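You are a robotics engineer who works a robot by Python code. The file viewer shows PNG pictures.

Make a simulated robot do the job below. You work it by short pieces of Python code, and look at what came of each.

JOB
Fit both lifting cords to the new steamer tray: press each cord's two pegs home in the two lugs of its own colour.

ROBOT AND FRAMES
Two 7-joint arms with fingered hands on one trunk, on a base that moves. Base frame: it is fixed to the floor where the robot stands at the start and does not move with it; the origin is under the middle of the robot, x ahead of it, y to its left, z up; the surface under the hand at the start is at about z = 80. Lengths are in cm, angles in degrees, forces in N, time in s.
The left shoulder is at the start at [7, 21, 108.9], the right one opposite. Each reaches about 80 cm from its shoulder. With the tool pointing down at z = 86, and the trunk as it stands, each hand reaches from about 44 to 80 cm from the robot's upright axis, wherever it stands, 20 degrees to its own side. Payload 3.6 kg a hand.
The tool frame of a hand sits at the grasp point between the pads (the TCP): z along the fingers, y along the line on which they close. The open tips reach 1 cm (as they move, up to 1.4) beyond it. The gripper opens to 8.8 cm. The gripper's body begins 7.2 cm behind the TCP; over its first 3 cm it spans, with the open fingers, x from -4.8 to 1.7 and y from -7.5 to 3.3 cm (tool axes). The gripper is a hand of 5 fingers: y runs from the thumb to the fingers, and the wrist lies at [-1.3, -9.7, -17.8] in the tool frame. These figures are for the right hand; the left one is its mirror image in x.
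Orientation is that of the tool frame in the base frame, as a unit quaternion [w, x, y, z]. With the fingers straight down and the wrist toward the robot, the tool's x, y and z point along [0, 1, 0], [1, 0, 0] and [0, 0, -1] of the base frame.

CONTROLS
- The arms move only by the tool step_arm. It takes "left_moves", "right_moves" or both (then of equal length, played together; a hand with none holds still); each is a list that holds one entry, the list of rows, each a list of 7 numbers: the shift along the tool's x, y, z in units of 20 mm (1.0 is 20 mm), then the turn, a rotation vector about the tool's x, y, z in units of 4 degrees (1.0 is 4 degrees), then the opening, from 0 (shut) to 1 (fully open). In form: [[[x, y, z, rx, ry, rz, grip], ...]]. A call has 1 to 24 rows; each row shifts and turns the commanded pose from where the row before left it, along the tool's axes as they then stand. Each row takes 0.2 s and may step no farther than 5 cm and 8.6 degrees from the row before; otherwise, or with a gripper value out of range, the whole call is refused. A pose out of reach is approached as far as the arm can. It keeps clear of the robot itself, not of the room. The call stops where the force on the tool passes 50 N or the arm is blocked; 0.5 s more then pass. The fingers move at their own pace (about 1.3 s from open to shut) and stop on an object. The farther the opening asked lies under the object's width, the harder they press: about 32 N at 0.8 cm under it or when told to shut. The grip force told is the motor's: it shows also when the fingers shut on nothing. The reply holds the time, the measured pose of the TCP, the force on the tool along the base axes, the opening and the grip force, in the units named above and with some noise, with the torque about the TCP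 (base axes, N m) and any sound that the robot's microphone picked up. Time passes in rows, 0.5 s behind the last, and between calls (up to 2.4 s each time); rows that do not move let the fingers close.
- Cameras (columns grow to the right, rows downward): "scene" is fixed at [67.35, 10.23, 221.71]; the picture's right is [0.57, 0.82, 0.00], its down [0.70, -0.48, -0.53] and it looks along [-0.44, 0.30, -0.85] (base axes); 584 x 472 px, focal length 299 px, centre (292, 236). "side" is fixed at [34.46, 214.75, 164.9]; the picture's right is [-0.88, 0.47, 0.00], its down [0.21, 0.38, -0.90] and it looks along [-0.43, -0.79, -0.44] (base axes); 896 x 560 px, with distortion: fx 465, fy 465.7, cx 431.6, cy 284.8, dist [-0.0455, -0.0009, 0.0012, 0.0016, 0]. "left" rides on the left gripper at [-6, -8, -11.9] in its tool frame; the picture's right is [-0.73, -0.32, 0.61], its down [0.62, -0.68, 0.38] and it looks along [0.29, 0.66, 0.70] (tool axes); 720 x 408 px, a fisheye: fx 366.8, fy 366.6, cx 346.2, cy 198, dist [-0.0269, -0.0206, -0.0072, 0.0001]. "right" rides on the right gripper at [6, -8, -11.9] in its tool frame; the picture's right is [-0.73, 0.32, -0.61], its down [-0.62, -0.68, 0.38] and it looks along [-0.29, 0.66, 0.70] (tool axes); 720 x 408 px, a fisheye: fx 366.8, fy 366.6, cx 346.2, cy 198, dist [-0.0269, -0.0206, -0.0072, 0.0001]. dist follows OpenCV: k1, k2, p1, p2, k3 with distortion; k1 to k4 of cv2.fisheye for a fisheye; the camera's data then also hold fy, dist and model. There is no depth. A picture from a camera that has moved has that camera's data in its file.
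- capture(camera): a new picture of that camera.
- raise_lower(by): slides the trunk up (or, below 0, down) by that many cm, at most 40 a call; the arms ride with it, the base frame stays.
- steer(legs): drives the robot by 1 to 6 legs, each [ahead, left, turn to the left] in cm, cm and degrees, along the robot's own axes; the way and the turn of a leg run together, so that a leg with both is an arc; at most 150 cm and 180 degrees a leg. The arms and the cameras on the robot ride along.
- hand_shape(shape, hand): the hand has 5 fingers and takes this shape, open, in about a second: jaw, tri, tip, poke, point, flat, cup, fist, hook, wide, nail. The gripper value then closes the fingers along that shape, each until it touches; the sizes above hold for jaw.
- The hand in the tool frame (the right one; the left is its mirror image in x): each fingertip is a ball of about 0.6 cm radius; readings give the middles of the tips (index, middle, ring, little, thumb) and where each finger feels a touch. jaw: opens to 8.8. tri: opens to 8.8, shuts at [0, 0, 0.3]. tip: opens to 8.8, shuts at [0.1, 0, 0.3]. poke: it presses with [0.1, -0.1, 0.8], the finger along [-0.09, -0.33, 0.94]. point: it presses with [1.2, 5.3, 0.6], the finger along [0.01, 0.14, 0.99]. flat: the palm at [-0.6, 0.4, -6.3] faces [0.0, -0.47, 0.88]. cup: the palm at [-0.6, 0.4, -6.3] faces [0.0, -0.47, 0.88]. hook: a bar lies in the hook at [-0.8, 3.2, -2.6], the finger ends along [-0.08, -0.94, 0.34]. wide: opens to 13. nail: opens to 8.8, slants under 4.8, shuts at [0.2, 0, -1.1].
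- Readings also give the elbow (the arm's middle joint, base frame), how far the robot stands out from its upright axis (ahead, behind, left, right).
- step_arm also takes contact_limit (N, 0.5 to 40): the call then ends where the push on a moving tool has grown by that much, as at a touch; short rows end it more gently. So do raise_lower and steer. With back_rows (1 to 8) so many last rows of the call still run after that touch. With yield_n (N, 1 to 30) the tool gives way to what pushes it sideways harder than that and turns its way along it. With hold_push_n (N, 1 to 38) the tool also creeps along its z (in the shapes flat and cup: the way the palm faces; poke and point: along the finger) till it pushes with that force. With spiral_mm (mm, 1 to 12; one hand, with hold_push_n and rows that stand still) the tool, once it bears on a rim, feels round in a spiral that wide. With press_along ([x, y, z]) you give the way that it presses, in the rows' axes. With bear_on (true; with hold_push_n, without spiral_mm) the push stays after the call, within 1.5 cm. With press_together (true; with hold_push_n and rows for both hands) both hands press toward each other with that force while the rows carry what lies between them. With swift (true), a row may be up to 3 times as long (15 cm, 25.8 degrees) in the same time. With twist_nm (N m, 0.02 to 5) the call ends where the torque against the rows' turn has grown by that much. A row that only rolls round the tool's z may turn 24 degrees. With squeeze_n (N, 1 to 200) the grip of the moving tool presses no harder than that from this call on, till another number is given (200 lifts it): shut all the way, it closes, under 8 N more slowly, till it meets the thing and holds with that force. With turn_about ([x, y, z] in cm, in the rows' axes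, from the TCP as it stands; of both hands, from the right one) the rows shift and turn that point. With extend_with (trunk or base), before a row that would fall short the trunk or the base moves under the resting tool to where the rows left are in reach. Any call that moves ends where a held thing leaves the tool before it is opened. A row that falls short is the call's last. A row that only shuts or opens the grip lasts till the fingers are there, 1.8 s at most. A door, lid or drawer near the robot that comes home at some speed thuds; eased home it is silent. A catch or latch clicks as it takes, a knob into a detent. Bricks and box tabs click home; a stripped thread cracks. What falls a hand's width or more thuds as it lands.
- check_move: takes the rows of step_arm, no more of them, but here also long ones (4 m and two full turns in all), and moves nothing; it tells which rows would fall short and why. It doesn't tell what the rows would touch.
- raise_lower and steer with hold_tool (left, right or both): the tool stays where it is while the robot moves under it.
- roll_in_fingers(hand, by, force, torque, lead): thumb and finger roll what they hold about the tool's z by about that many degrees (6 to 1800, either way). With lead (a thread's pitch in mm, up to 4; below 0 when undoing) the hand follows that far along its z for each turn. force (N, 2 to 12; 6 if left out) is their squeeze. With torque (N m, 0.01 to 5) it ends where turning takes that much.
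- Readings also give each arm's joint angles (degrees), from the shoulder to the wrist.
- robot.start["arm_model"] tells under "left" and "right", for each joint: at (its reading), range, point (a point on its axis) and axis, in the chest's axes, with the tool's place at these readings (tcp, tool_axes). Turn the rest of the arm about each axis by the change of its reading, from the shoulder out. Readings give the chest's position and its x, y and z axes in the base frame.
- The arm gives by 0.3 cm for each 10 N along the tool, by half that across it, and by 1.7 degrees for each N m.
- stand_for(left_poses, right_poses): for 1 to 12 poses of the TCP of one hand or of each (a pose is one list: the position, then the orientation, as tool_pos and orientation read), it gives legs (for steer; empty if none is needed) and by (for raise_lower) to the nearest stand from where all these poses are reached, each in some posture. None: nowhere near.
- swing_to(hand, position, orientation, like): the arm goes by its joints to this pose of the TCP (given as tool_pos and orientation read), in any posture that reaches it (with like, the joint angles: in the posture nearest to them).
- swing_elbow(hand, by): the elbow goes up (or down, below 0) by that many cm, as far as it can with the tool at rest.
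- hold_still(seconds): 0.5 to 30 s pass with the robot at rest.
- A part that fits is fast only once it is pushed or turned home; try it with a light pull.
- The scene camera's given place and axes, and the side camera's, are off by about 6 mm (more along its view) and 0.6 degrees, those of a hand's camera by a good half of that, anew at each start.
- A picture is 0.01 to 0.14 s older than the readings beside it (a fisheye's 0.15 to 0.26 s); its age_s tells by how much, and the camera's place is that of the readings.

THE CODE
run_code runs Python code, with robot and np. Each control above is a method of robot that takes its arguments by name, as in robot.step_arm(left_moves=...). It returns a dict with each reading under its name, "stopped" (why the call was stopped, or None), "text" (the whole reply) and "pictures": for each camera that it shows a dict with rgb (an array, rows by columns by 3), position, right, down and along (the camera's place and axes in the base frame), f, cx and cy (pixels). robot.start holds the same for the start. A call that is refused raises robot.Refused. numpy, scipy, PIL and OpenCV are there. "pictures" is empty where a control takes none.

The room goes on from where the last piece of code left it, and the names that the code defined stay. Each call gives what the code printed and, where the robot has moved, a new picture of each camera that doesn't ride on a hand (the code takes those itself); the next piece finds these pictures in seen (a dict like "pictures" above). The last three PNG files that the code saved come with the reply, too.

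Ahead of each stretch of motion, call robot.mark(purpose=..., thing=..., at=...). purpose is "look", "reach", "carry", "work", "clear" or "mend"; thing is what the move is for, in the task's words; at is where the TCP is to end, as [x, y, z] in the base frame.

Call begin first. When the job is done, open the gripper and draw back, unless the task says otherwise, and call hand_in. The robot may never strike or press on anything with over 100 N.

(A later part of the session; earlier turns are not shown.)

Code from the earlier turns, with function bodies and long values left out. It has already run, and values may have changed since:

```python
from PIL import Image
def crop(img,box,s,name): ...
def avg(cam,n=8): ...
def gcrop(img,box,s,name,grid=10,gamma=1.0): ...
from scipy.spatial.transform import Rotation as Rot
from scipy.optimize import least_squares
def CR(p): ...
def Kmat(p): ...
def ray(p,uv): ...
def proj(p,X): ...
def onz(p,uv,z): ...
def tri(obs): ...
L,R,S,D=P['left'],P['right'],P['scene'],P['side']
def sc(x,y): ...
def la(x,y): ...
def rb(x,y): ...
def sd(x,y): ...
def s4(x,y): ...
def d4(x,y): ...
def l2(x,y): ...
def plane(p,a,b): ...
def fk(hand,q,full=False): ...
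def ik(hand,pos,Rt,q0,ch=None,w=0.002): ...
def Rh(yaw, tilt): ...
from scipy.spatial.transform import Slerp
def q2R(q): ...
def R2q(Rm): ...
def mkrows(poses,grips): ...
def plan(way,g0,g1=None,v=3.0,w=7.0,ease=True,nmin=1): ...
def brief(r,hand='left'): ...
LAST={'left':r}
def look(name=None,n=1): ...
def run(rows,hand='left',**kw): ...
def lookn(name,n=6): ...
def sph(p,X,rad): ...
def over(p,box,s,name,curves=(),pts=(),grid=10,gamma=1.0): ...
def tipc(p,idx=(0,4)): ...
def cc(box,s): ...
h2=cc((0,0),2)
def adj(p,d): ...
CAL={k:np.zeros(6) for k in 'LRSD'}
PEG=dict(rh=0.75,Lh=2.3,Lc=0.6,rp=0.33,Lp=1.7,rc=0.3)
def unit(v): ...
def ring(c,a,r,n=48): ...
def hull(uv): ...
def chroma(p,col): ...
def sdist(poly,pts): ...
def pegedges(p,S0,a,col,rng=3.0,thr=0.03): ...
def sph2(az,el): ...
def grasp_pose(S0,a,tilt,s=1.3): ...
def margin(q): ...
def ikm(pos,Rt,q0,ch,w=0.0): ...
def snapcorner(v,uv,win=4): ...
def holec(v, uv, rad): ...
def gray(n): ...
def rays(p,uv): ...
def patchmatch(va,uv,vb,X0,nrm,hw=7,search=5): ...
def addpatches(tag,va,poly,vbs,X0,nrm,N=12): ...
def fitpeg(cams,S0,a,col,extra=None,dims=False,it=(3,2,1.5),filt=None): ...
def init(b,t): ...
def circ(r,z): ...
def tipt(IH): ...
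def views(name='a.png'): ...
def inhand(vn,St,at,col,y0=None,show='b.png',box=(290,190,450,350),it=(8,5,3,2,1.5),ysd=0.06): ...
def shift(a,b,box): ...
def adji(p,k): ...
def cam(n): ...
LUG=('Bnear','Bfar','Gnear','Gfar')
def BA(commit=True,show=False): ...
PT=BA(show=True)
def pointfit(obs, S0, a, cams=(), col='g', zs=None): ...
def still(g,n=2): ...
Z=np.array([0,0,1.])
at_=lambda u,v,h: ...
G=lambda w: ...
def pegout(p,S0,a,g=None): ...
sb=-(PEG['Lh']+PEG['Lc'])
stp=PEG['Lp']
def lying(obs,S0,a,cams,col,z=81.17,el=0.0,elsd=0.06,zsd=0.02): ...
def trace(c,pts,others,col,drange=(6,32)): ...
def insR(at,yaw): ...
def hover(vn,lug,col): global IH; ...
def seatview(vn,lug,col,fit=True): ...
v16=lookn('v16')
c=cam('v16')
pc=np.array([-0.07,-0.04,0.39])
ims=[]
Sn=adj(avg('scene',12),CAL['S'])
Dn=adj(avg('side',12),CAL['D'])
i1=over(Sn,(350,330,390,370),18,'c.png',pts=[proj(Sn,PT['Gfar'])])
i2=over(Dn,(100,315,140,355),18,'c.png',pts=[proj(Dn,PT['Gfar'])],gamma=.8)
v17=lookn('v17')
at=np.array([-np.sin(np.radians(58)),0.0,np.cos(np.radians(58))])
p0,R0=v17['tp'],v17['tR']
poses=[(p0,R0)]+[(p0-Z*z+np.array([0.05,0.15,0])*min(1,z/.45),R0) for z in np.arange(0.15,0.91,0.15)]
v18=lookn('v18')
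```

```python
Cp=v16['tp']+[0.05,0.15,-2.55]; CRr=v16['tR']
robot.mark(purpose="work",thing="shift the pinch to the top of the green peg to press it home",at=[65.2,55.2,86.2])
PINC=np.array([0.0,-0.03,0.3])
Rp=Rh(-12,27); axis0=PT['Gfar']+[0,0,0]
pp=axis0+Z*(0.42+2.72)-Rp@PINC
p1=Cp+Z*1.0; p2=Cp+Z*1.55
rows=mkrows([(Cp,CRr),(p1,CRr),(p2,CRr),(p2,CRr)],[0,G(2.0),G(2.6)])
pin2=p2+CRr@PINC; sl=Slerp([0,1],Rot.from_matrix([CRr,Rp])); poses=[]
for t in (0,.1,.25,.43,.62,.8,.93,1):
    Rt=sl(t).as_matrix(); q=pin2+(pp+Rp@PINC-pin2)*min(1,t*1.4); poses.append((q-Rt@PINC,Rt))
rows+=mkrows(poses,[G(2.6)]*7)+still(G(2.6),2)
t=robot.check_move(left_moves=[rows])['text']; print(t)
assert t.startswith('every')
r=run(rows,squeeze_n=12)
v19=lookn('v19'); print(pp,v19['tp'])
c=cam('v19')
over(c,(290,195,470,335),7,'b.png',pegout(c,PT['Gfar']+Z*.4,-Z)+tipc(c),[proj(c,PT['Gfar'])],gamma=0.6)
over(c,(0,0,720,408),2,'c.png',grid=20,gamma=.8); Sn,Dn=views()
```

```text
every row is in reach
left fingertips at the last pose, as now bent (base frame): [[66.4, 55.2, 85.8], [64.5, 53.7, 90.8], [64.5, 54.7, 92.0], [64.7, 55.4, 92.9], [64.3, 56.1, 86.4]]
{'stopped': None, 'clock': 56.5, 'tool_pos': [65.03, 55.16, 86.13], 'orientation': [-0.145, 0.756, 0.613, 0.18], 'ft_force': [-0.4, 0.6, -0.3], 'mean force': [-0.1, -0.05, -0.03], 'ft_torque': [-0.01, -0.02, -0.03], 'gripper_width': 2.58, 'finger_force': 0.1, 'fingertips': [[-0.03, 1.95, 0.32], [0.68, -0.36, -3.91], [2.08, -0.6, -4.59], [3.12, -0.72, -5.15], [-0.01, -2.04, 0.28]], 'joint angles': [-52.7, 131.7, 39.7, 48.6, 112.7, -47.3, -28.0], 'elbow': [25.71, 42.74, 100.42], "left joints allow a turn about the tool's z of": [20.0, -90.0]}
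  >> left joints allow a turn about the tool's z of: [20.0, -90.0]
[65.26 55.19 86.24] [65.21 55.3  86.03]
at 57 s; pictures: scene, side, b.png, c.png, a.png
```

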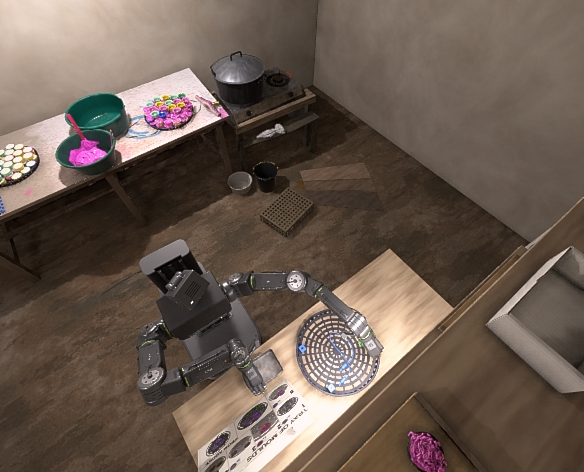

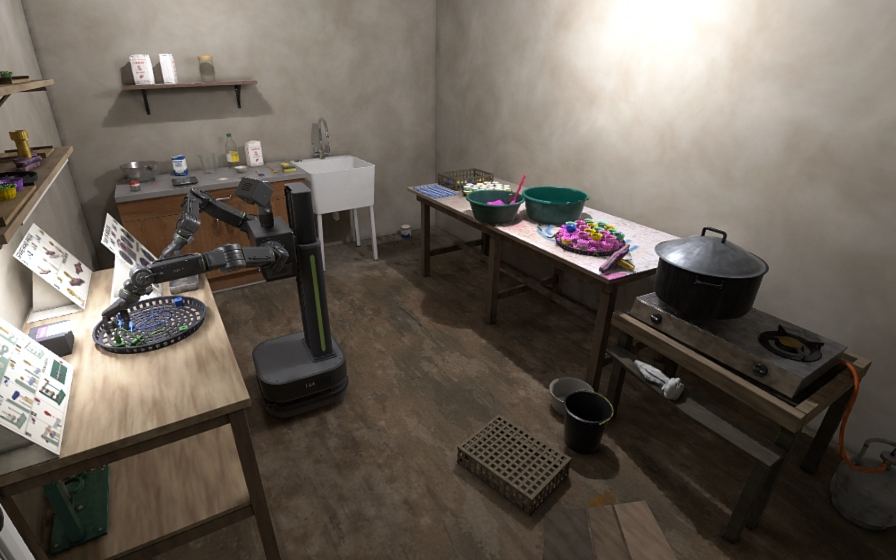

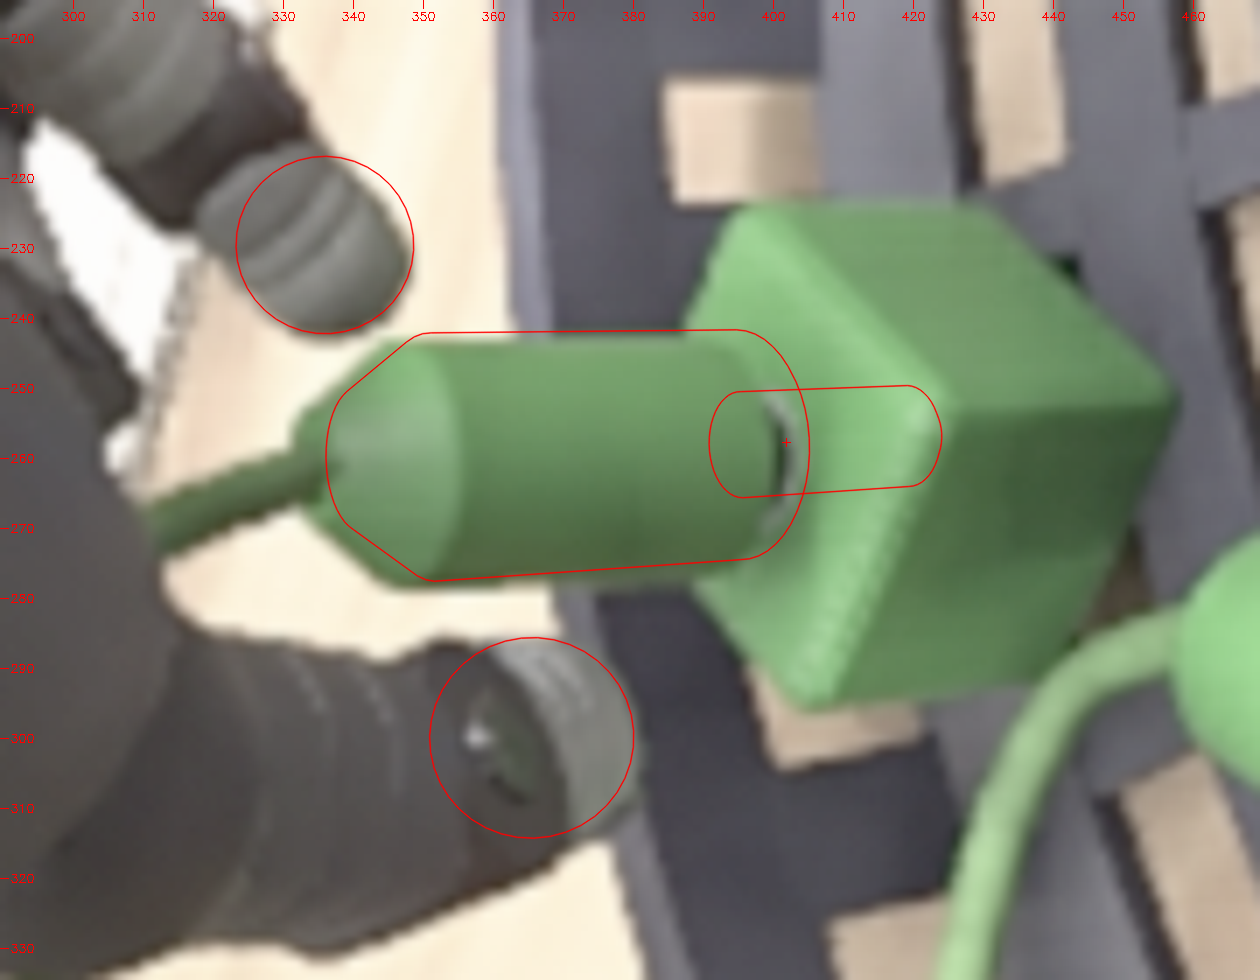

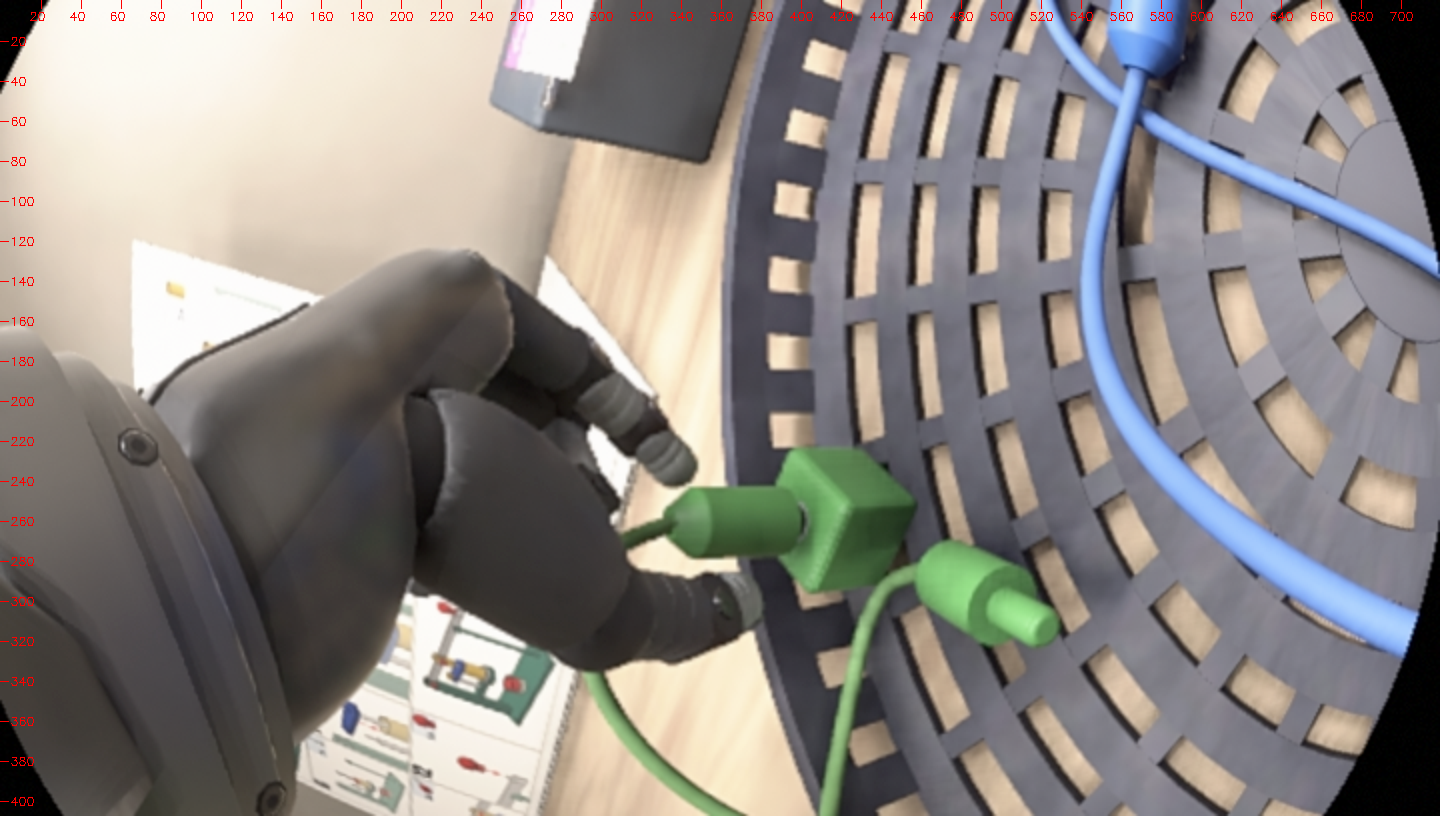

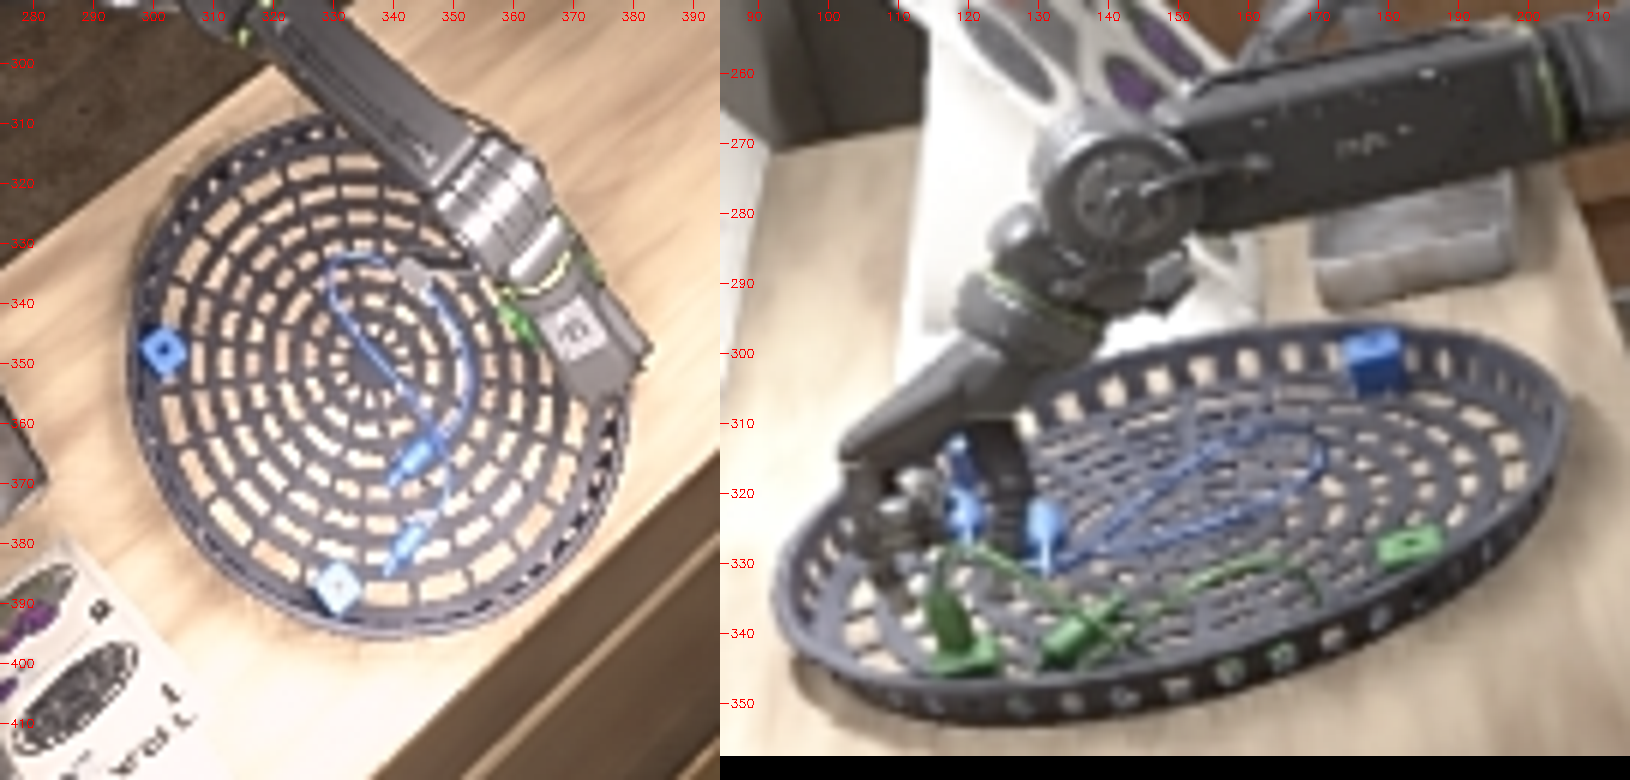

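```python
PT0={k:PT[k].copy() for k in LUG}; C0=np.mean([PT0[k] for k in LUG],0)
def trayshift(use):
    Sa=avg('scene',10); Da=avg('side',10); cs={'S':(cam('S'),S['rgb'],Sa['rgb']),'D':(cam('D'),D['rgb'],Da['rgb'])}; ob=[]
    for cn,k in use:
        p,a,b=cs[cn]; u=proj(p,PT0[k]); ui=np.round(u).astype(int); h=5
        s=shift(a,b,(ui[0]-h-1,ui[1]-h+1,ui[0]+h+2,ui[1]+h+1)); ob.append((p,k,u+s)); print(cn,k,s,end='; ')
    def mv(x,k): return C0+Rot.from_euler('z',x[2],degrees=True).apply(PT0[k]-C0)+[x[0],x[1],0]
    s=least_squares(lambda x:np.concatenate([proj(p,mv(x,k))-u for p,k,u in ob]),[0,0,0.],loss='soft_l1',f_scale=0.15)
    print('\ntray',s.x,'res',s.fun)
    return {k:mv(s.x,k) for k in LUG}
PL=trayshift([('S','Bnear'),('S','Bfar'),('D','Bnear'),('D','Gnear')]); print(PL)
c=cam('v19')
def upright(c,hole,col,gap=0.4,tsd=0.03):
    return fitpeg([c],hole+Z*gap,-Z,col,extra=lambda S,b:np.r_[(S-hole)[:2]/0.03,b[:2]/tsd],it=(7,4,2))[:2]
S_,a_=upright(c,PL['Gfar'],'g'); print('gap',S_-PL['Gfar'])
over(c,(290,195,470,335),7,'b.png',pegout(c,S_,a_)+[proj(c,ring(PL['Gfar'],Z,0.5))],gamma=0.6)
print('pinch rel cone mid',c['tp']+c['tR']@np.array([-0.02,-0.04,0.3])-(S_-a_*2.72))
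```

```text
S Bnear [ 0.85 -0.03]; S Bfar [0.73 0.21]; D Bnear [-0.27  0.42]; D Gnear [-0.68  0.55]; 
tray [ 0.21  0.26 -0.16] res [-0.09 -0.02 -0.03 -0.18 -0.18 -0.01 -0.03  0.01]
{'Bnear': array([46.79, 30.41, 82.84]), 'Bfar': array([66.41, 31.15, 82.83]), 'Gnear': array([45.88, 54.84, 82.84]), 'Gfar': array([65.5 , 55.57, 82.84])}
fit S [65.5  55.57 83.23] a [ 0.01 -0.   -1.  ] med res 0.28 97 
gap [-0.   0.   0.4]
pinch rel cone mid [-0.28 -0.14 -0.2 ]
at 57 s; pictures: b.png
```

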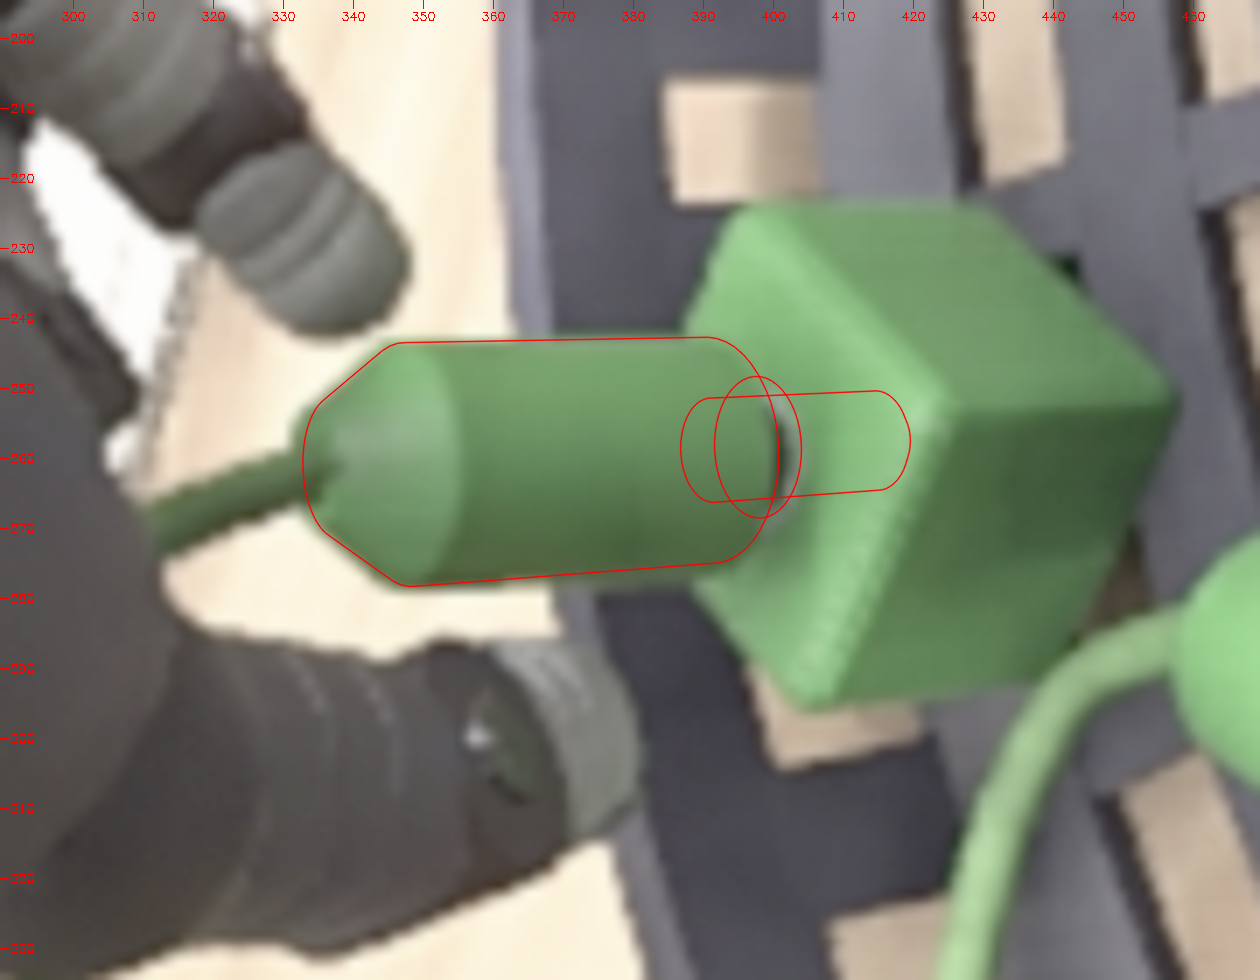

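```python
robot.mark(purpose="work",thing="press the green peg home in the far green lug",at=[65.5,55.45,86.0])
p0,R0=v19['tp'],v19['tR']; p1=p0+[0.28,0.14,0.5]
rows=mkrows([(p0,R0),(p1,R0),(p1,R0)],[G(2.2),G(1.6)])+still(0,2)
r=run(rows,squeeze_n=14)
v20=lookn('v20'); print(p1,v20['tp'])
c=cam('v20'); over(c,(290,195,470,335),6,'a.png',pegout(c,S_,a_)+tipc(c),gamma=0.6)
```

```text
{'stopped': None, 'clock': 58.3, 'tool_pos': [65.44, 55.43, 86.79], 'orientation': [-0.146, 0.755, 0.613, 0.181], 'ft_force': [-0.5, -0.4, 1.7], 'mean force': [-0.09, -0.3, 0.72], 'ft_torque': [-0.01, -0.03, 0.01], 'gripper_width': 1.4, 'finger_force': 4.9, 'fingertips': [[-0.08, 0.92, 0.23], [0.78, -0.3, -4.24], [2.05, -0.5, -4.97], [3.18, -0.63, -5.51], [0.01, -0.99, 0.02]], 'touch': [[-0.19, 0.48, 0.45], None, None, None, [-0.04, -0.59, 0.5]], 'joint angles': [-53.7, 132.7, 40.7, 45.8, 113.8, -48.2, -29.8], 'elbow': [26.03, 42.27, 100.51], "left joints allow a turn about the tool's z of": [10.0, -90.0]}
  >> left joints allow a turn about the tool's z of: [10.0, -90.0]
[65.49 55.44 86.53] [65.37 55.38 86.54]
at 58 s; pictures: scene, side, a.png
```

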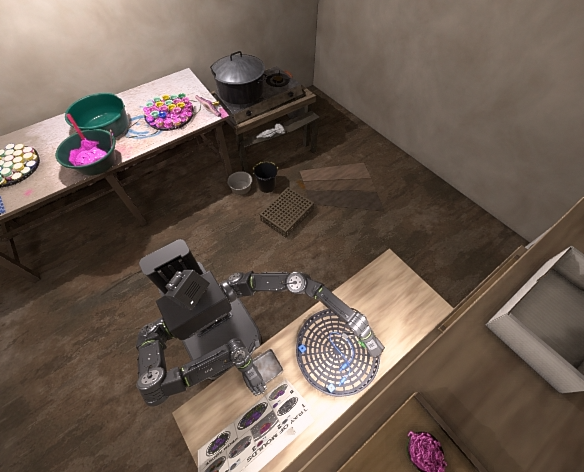

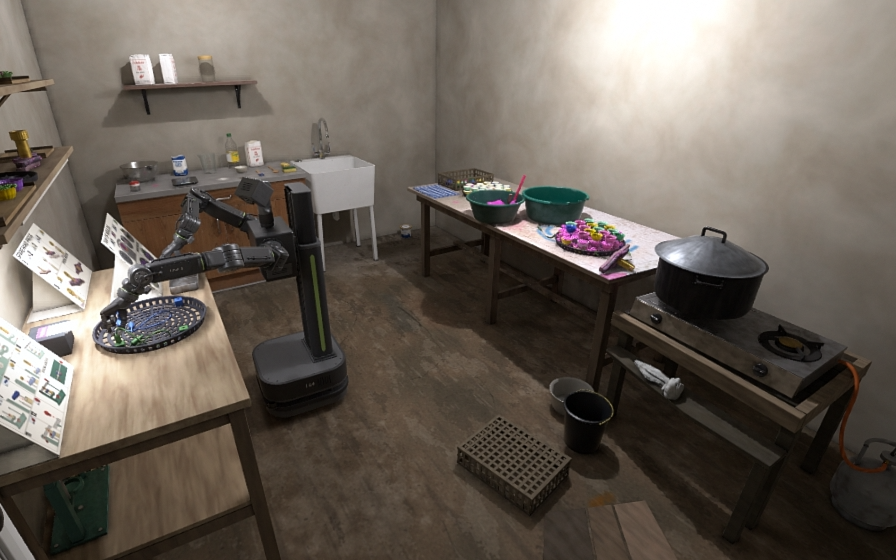

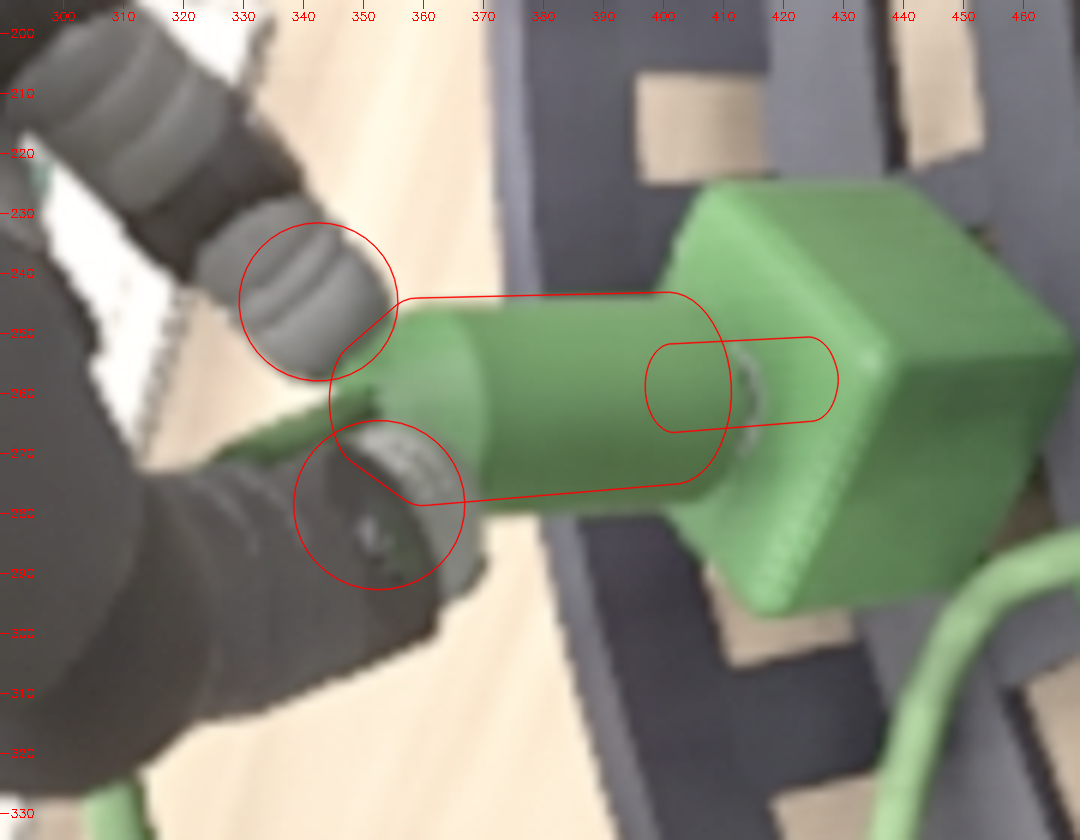

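```python
p0,R0=p1,v19['tR']
poses=[(p0,R0)]+[(p0-Z*z,R0) for z in np.arange(0.16,1.95,0.16)]
r=run(mkrows(poses,[0]*12)+still(0,2),contact_limit=30,squeeze_n=20)
v21=lookn('v21'); print(v21['tp'],v21['tp']-v20['tp'])
c=cam('v21'); S2,a2=upright(c,PL['Gfar'],'g',0.1); print('gap',S2-PL['Gfar'])
over(c,(290,195,470,335),6,'a.png',pegout(c,PL['Gfar'],-Z)+tipc(c),gamma=0.6)
```

```text
{'stopped': None, 'clock': 61.2, 'tool_pos': [65.29, 55.06, 85.72], 'orientation': [-0.143, 0.754, 0.613, 0.186], 'ft_force': [0.5, -0.4, 19.9], 'mean force': [0.42, -0.74, 19.77], 'ft_torque': [0.01, -0.1, 0.0], 'gripper_width': 1.44, 'finger_force': 4.7, 'fingertips': [[-0.11, 1.01, 0.21], [0.78, -0.3, -4.24], [2.05, -0.5, -4.97], [3.18, -0.63, -5.51], [0.39, -0.93, 0.11]], 'touch': [[-0.03, 0.78, 0.43], None, None, None, [0.38, -0.69, 0.25]], 'joint angles': [-54.2, 131.9, 40.2, 47.7, 112.9, -46.0, -28.4], 'elbow': [26.29, 42.47, 100.35], "left joints allow a turn about the tool's z of": [10.0, -90.0]}
  >> left joints allow a turn about the tool's z of: [10.0, -90.0]
  >> heard: snap
[65.31 55.13 85.78] [-0.06 -0.24 -0.76]
fit S [65.5  55.56 82.66] a [-0.01 -0.   -1.  ] med res 0.45 58 
gap [ 0.   -0.01 -0.18]
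at 61 s; pictures: scene, side, a.png
```

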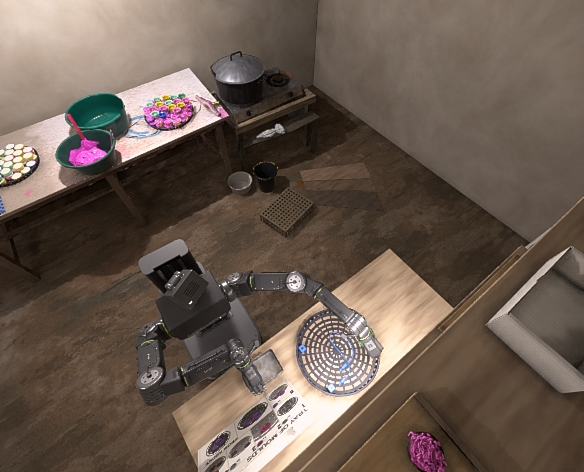

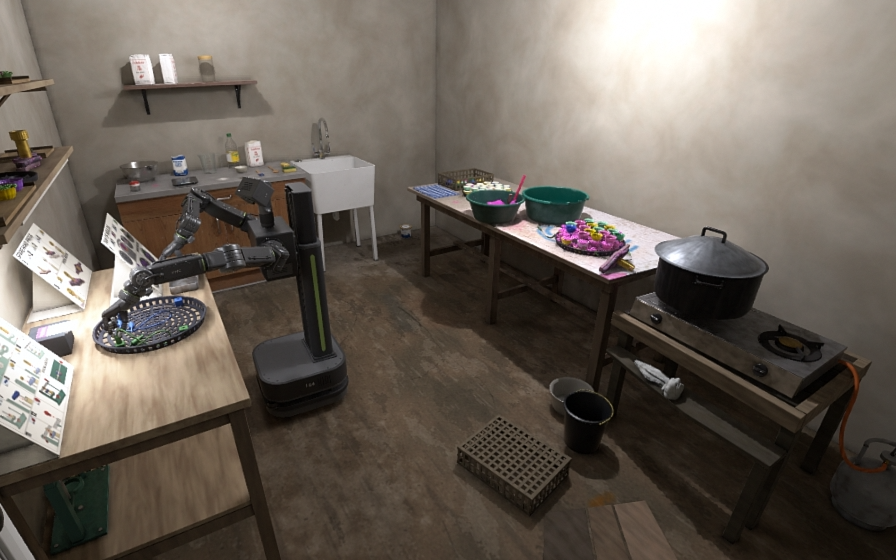

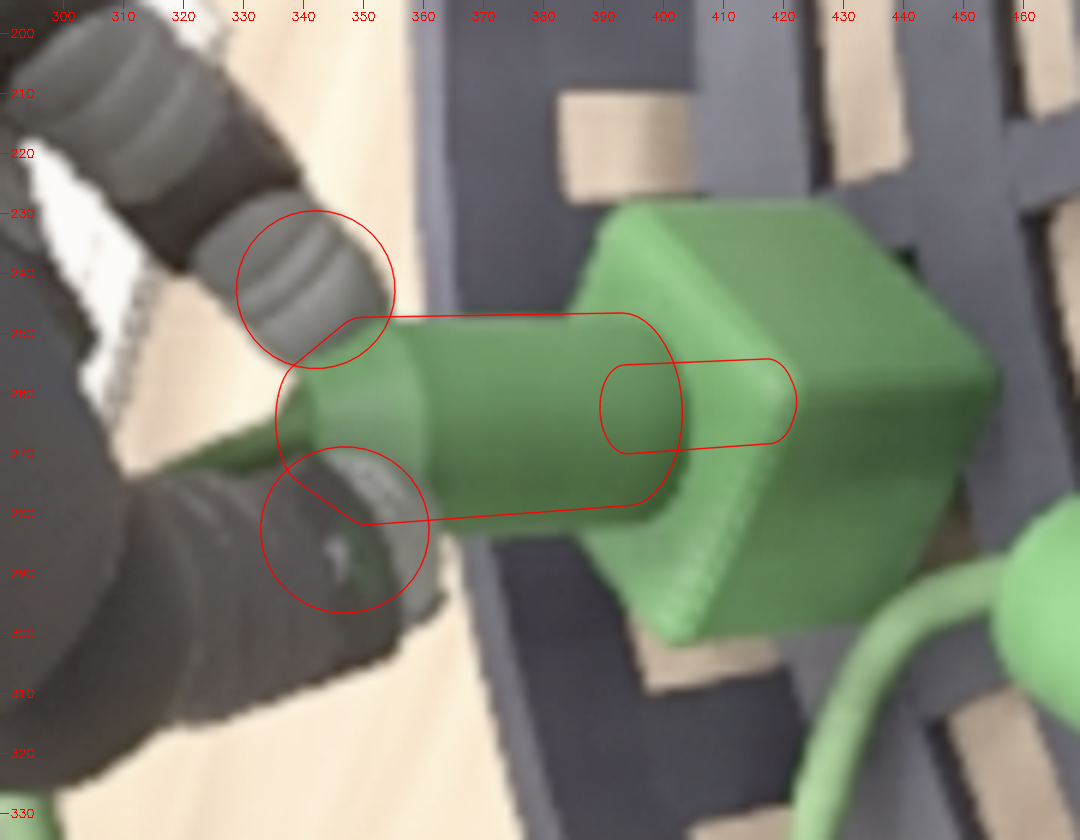

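```python
c=cam('v21'); Sn=adj(avg('scene',12),CAL['S']); Dn=adj(avg('side',12),CAL['D'])
over(c,(400,230,560,408),5,'a.png',gamma=.8); over(Dn,(105,300,195,355),16,'b.png',gamma=.7); over(Sn,(318,305,385,392),11,'c.png')
```

```text
at 61 s; pictures: a.png, b.png, c.png
```

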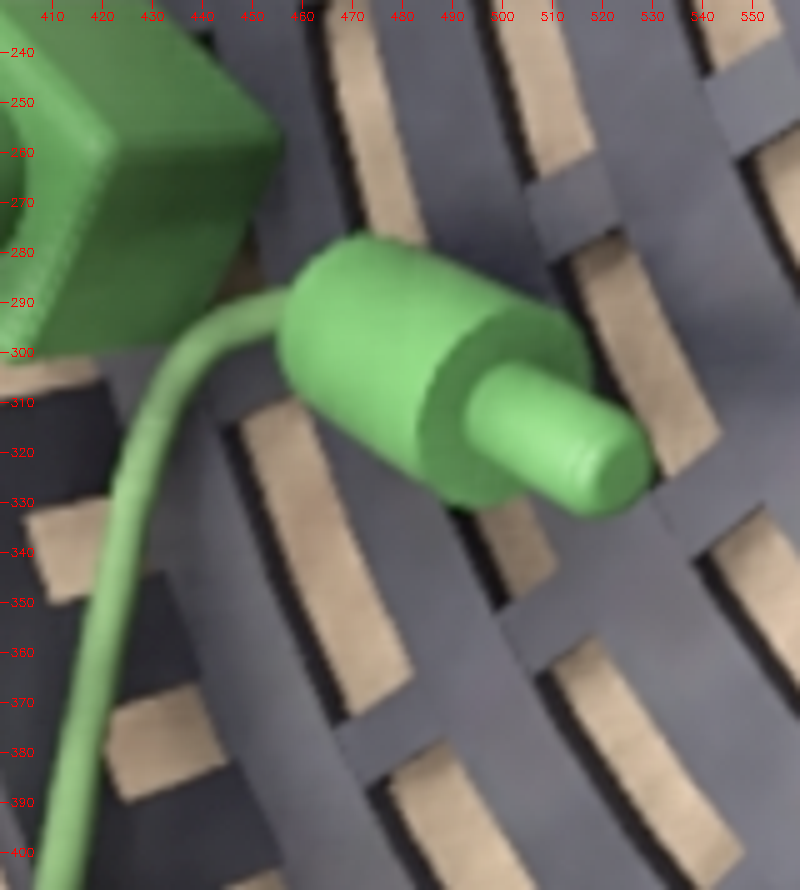

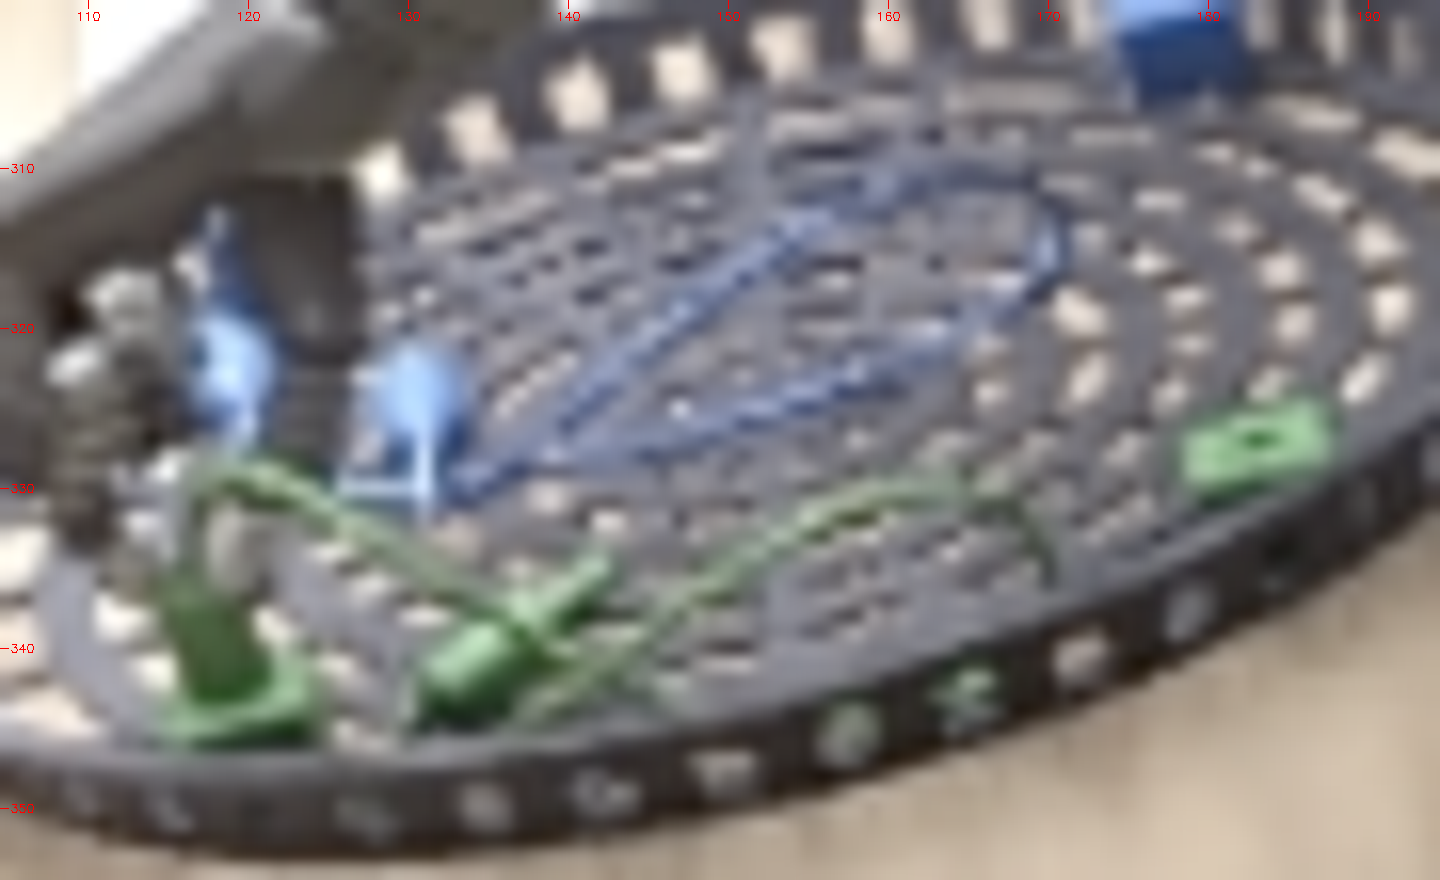

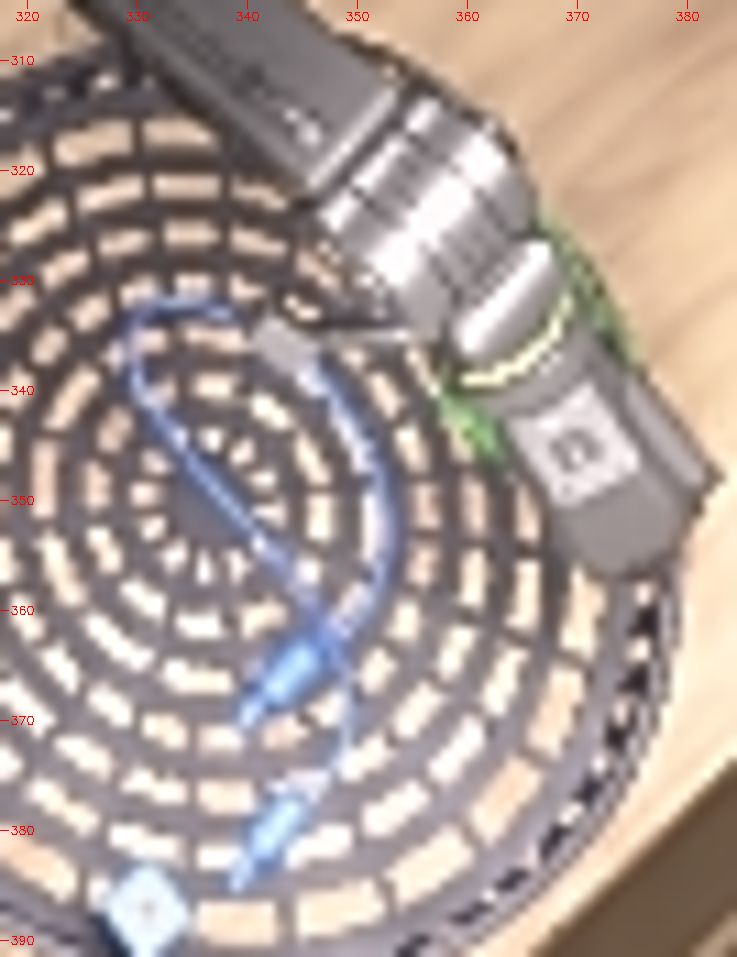

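```python
a5=cc((400,230),5); d16=cc((105,300),16); s11=cc((318,305),11)
t_=tri([(c,a5(613,470)),(Dn,d16(608,562))]); print(t_)
b_=tri([(c,a5(320,305)),(Dn,d16(425,708))]); print(b_)
G1=pointfit([(c,stp,a5(613,470),1),(c,0,a5(503,408),1.5),(Dn,stp,d16(608,562),.3),(Dn,sb,d16(425,708),.5)],*init(b_[0],t_[0]),[c],'g',zs=(81.7,.3))
print('yaw',np.degrees(np.arctan2(G1[1][0],-G1[1][1])),'el',np.degrees(np.arcsin(G1[1][2])),'head',G1[0]-G1[1]*1.3,'back',G1[0]+G1[1]*sb)
over(c,(400,230,560,408),5,'a.png',pegout(c,*G1),gamma=.8); over(Dn,(105,300,195,355),16,'b.png',pegout(Dn,*G1),gamma=.7)
c9=cam('v19'); pts=[h2(*u) for u in[(1135,70),(1110,170),(1092,270),(1105,380),(1160,460),(1260,545),(1410,635)]]
Cb=trace(c9,pts,[Sn,Dn],'b',(5,25)); print(Cb[::4].round(1).tolist())
print('blue loop end',tri([(Sn,s11(135,330)),(Dn,d16(1052,250))]),tri([(Sn,s11(200,303)),(Dn,d16(990,175))]))
ch=np.array(LAST['left']['chest position']); qn=np.array(LAST['left']['left_joint angles'])
for tl in (25,10,0,-10):
    p_,R_,y_=grasp_pose(*G1,tl); q,e=ikm(p_,R_,qn,ch); print(tl,y_,p_,q.round(),e)
```

```text
(array([58.53, 52.9 , 82.32]), [array([-0.1, -0. ]), array([0.5, 0.1])])
(array([62.39, 54.85, 80.97]), [array([-0., -0.]), array([0.2, 0.1])])
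fit S [59.69 53.43 82.12] a [-0.85 -0.42  0.3 ] med res 0.58 112 
yaw -63.76362538937018 el 17.76218539097262 head [60.8  53.97 81.72] back [62.22 54.67 81.22]
[[63.3, 42.8, 80.6], [63.3, 44.0, 80.4], [62.7, 45.4, 81.3], [62.2, 46.5, 81.6], [61.4, 47.4, 82.3], [60.5, 48.2, 82.9], [59.4, 48.5, 83.6], [58.8, 49.0, 82.9], [57.8, 49.1, 82.8], [56.9, 49.1, 82.9], [55.9, 49.0, 82.9], [54.9, 48.8, 82.9], [53.8, 48.6, 82.9]]
blue loop end (array([49.56, 44.17, 83.12]), [array([0.2, 0.2]), array([ 0.2, -0.1])]) (array([50.33, 46.21, 86.18]), [array([-0.3, -0.3]), array([-0.3,  0.1])])
25 -63.76362538937018 [60.71 53.9  81.98] [ -65.  127.   48.   30.  156.  -73. -105.] 0.06017795939648918
10 -63.76362538937018 [60.77 53.93 82.  ] [-64. 131.  38.  27. 163. -80. -98.] 3.7410082945415155
0 -63.76362538937018 [60.82 53.95 82.  ] [-61. 130.  35.  33. 163. -80. -91.] 6.8541504315750155
-10 -63.76362538937018 [60.86 53.97 82.  ] [-59. 130.  32.  38. 163. -80. -85.] 10.076150742932638
at 61 s; pictures: a.png, b.png
```

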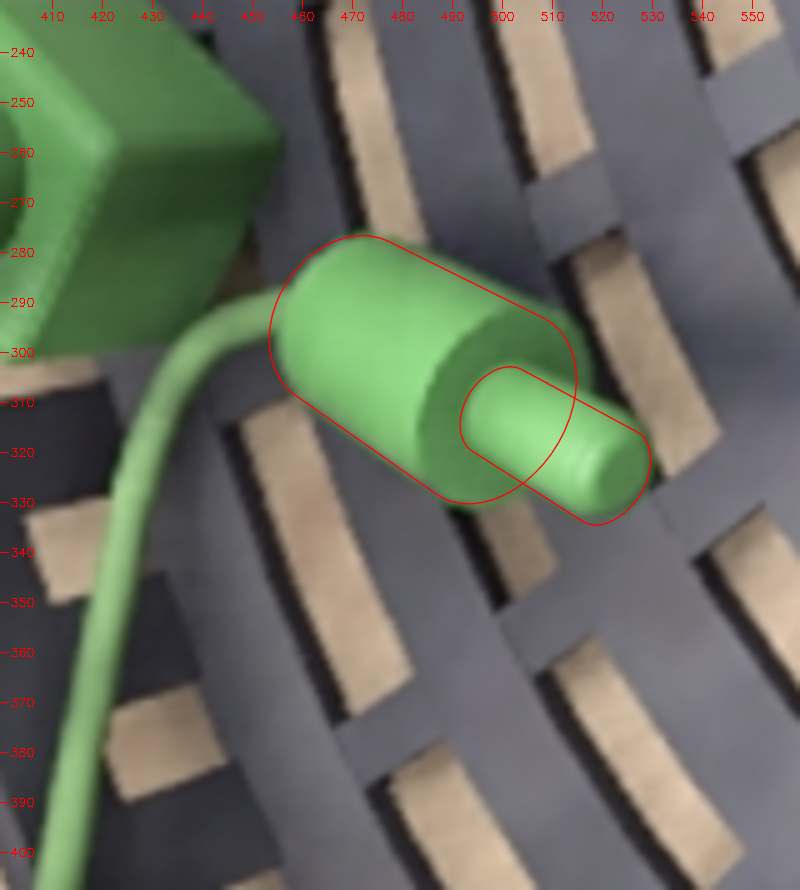

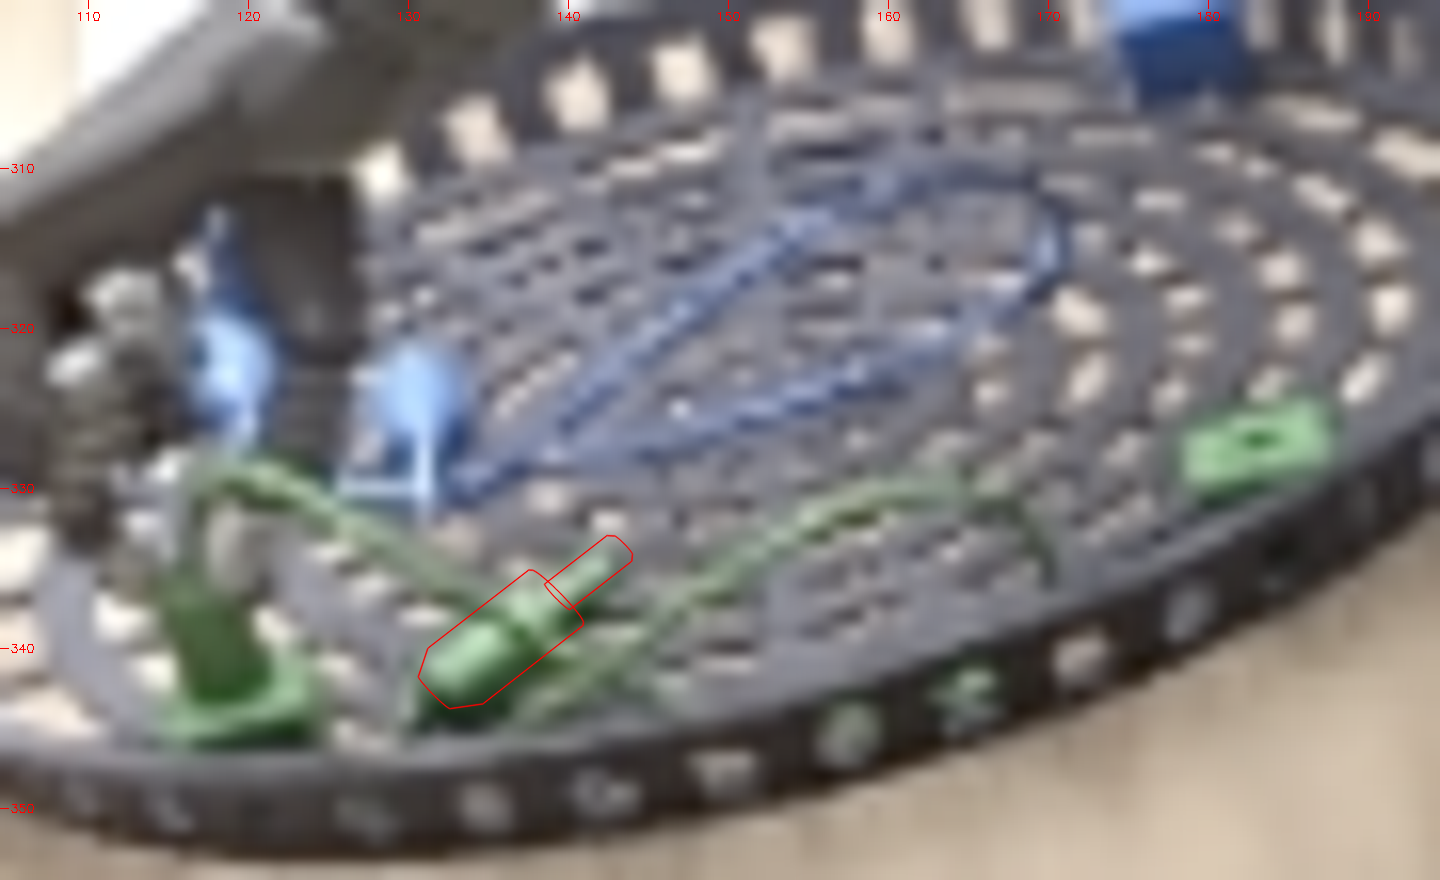

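```python
Cp=p1-Z*1.92; CRr=v19['tR']
PIN=np.array([0.0,-0.03,0.3])
Rg=Rh(-58,28); pg=G1[0]-G1[1]*1.15-Rg@PIN; pre=pg-Rg[:,2]*1.2+Z*1.8
print(pg,ikm(pg,Rg,qn,ch))
rows1=mkrows([(Cp,CRr),(Cp+Z*1.3,CRr),(Cp+Z*2.1,CRr)],[0,G(3.0)])
rows2,_=plan([(Cp+Z*2.1,CRr),(Cp+[-1.2,-2.6,3.2],Rh(-20,28)),(np.array([61.5,52.6,87.]),Rh(-45,28)),(pre,Rg)],G(3.2),G(3.2),v=1.8,w=7)
rows3,_=plan([(pre,Rg),(pg,Rg)],G(3.2))
t=robot.check_move(left_moves=[rows1+rows2+rows3])['text']; print(t)
assert t.startswith('every')
robot.mark(purpose="clear",thing="seated green peg",at=[float(x) for x in Cp+Z*2.1])
r=run(rows1)
robot.mark(purpose="reach",thing="green cord's second peg",at=[float(x) for x in pg])
r=run(rows2+still(G(3.2),2))
v22=lookn('v22'); print(pre,v22['tp'])
c=cam('v22'); over(c,(290,195,470,335),6,'a.png',pegout(c,*G1)+tipc(c),gamma=0.7); over(c,(0,0,720,408),2,'c.png',grid=20,gamma=.8)
```

```text
[60.57 53.81 82.04] (array([-57.  , 120.69,  45.44,  46.65, 147.51, -60.31, -96.06]), np.float64(0.011538182794242643))
every row is in reach
left fingertips at the last pose, as now bent (base frame): [[61.0, 53.0, 82.0], [59.1, 53.3, 86.3], [59.8, 53.9, 87.6], [60.3, 54.4, 88.5], [60.3, 54.9, 82.3]]
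{'stopped': None, 'clock': 62.2, 'tool_pos': [65.42, 55.45, 86.87], 'orientation': [-0.146, 0.756, 0.612, 0.182], 'ft_force': [-0.2, 0.2, -0.1], 'ft_torque': [0.03, 0.01, 0.0], 'gripper_width': 2.1, 'finger_force': 0.0, 'fingertips': [[0.03, 1.64, 0.29], [0.78, -0.3, -4.24], [2.05, -0.53, -4.89], [3.11, -0.67, -5.45], [0.28, -1.72, 0.22]], 'joint angles': [-54.0, 132.9, 41.3, 44.9, 114.0, -48.8, -30.4], 'elbow': [26.2, 42.13, 100.6], "left joints allow a turn about the tool's z of": [10.0, -90.0]}
  >> left joints allow a turn about the tool's z of: [10.0, -90.0]
{'stopped': None, 'clock': 64.6, 'tool_pos': [60.03, 53.4, 85.02], 'orientation': [-0.068, 0.932, 0.267, 0.236], 'ft_force': [0.4, -0.1, -0.1], 'mean force': [-0.06, -0.1, -0.19], 'ft_torque': [-0.01, -0.01, 0.01], 'gripper_width': 3.19, 'finger_force': 0.0, 'fingertips': [[0.04, 2.2, 0.29], [0.68, -0.26, -3.99], [2.1, -0.66, -4.72], [2.98, -0.64, -5.25], [0.09, -2.11, 0.25]], 'joint angles': [-56.9, 117.6, 58.1, 49.9, 133.9, -64.5, -88.8], 'elbow': [21.63, 47.13, 96.83], "left joints allow a turn about the tool's z of": [10.0, -50.0]}
  >> left joints allow a turn about the tool's z of: [10.0, -50.0]
[60.09 53.51 84.89] [60.04 53.5  84.94]
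at 65 s; pictures: scene, side, a.png, c.png
```

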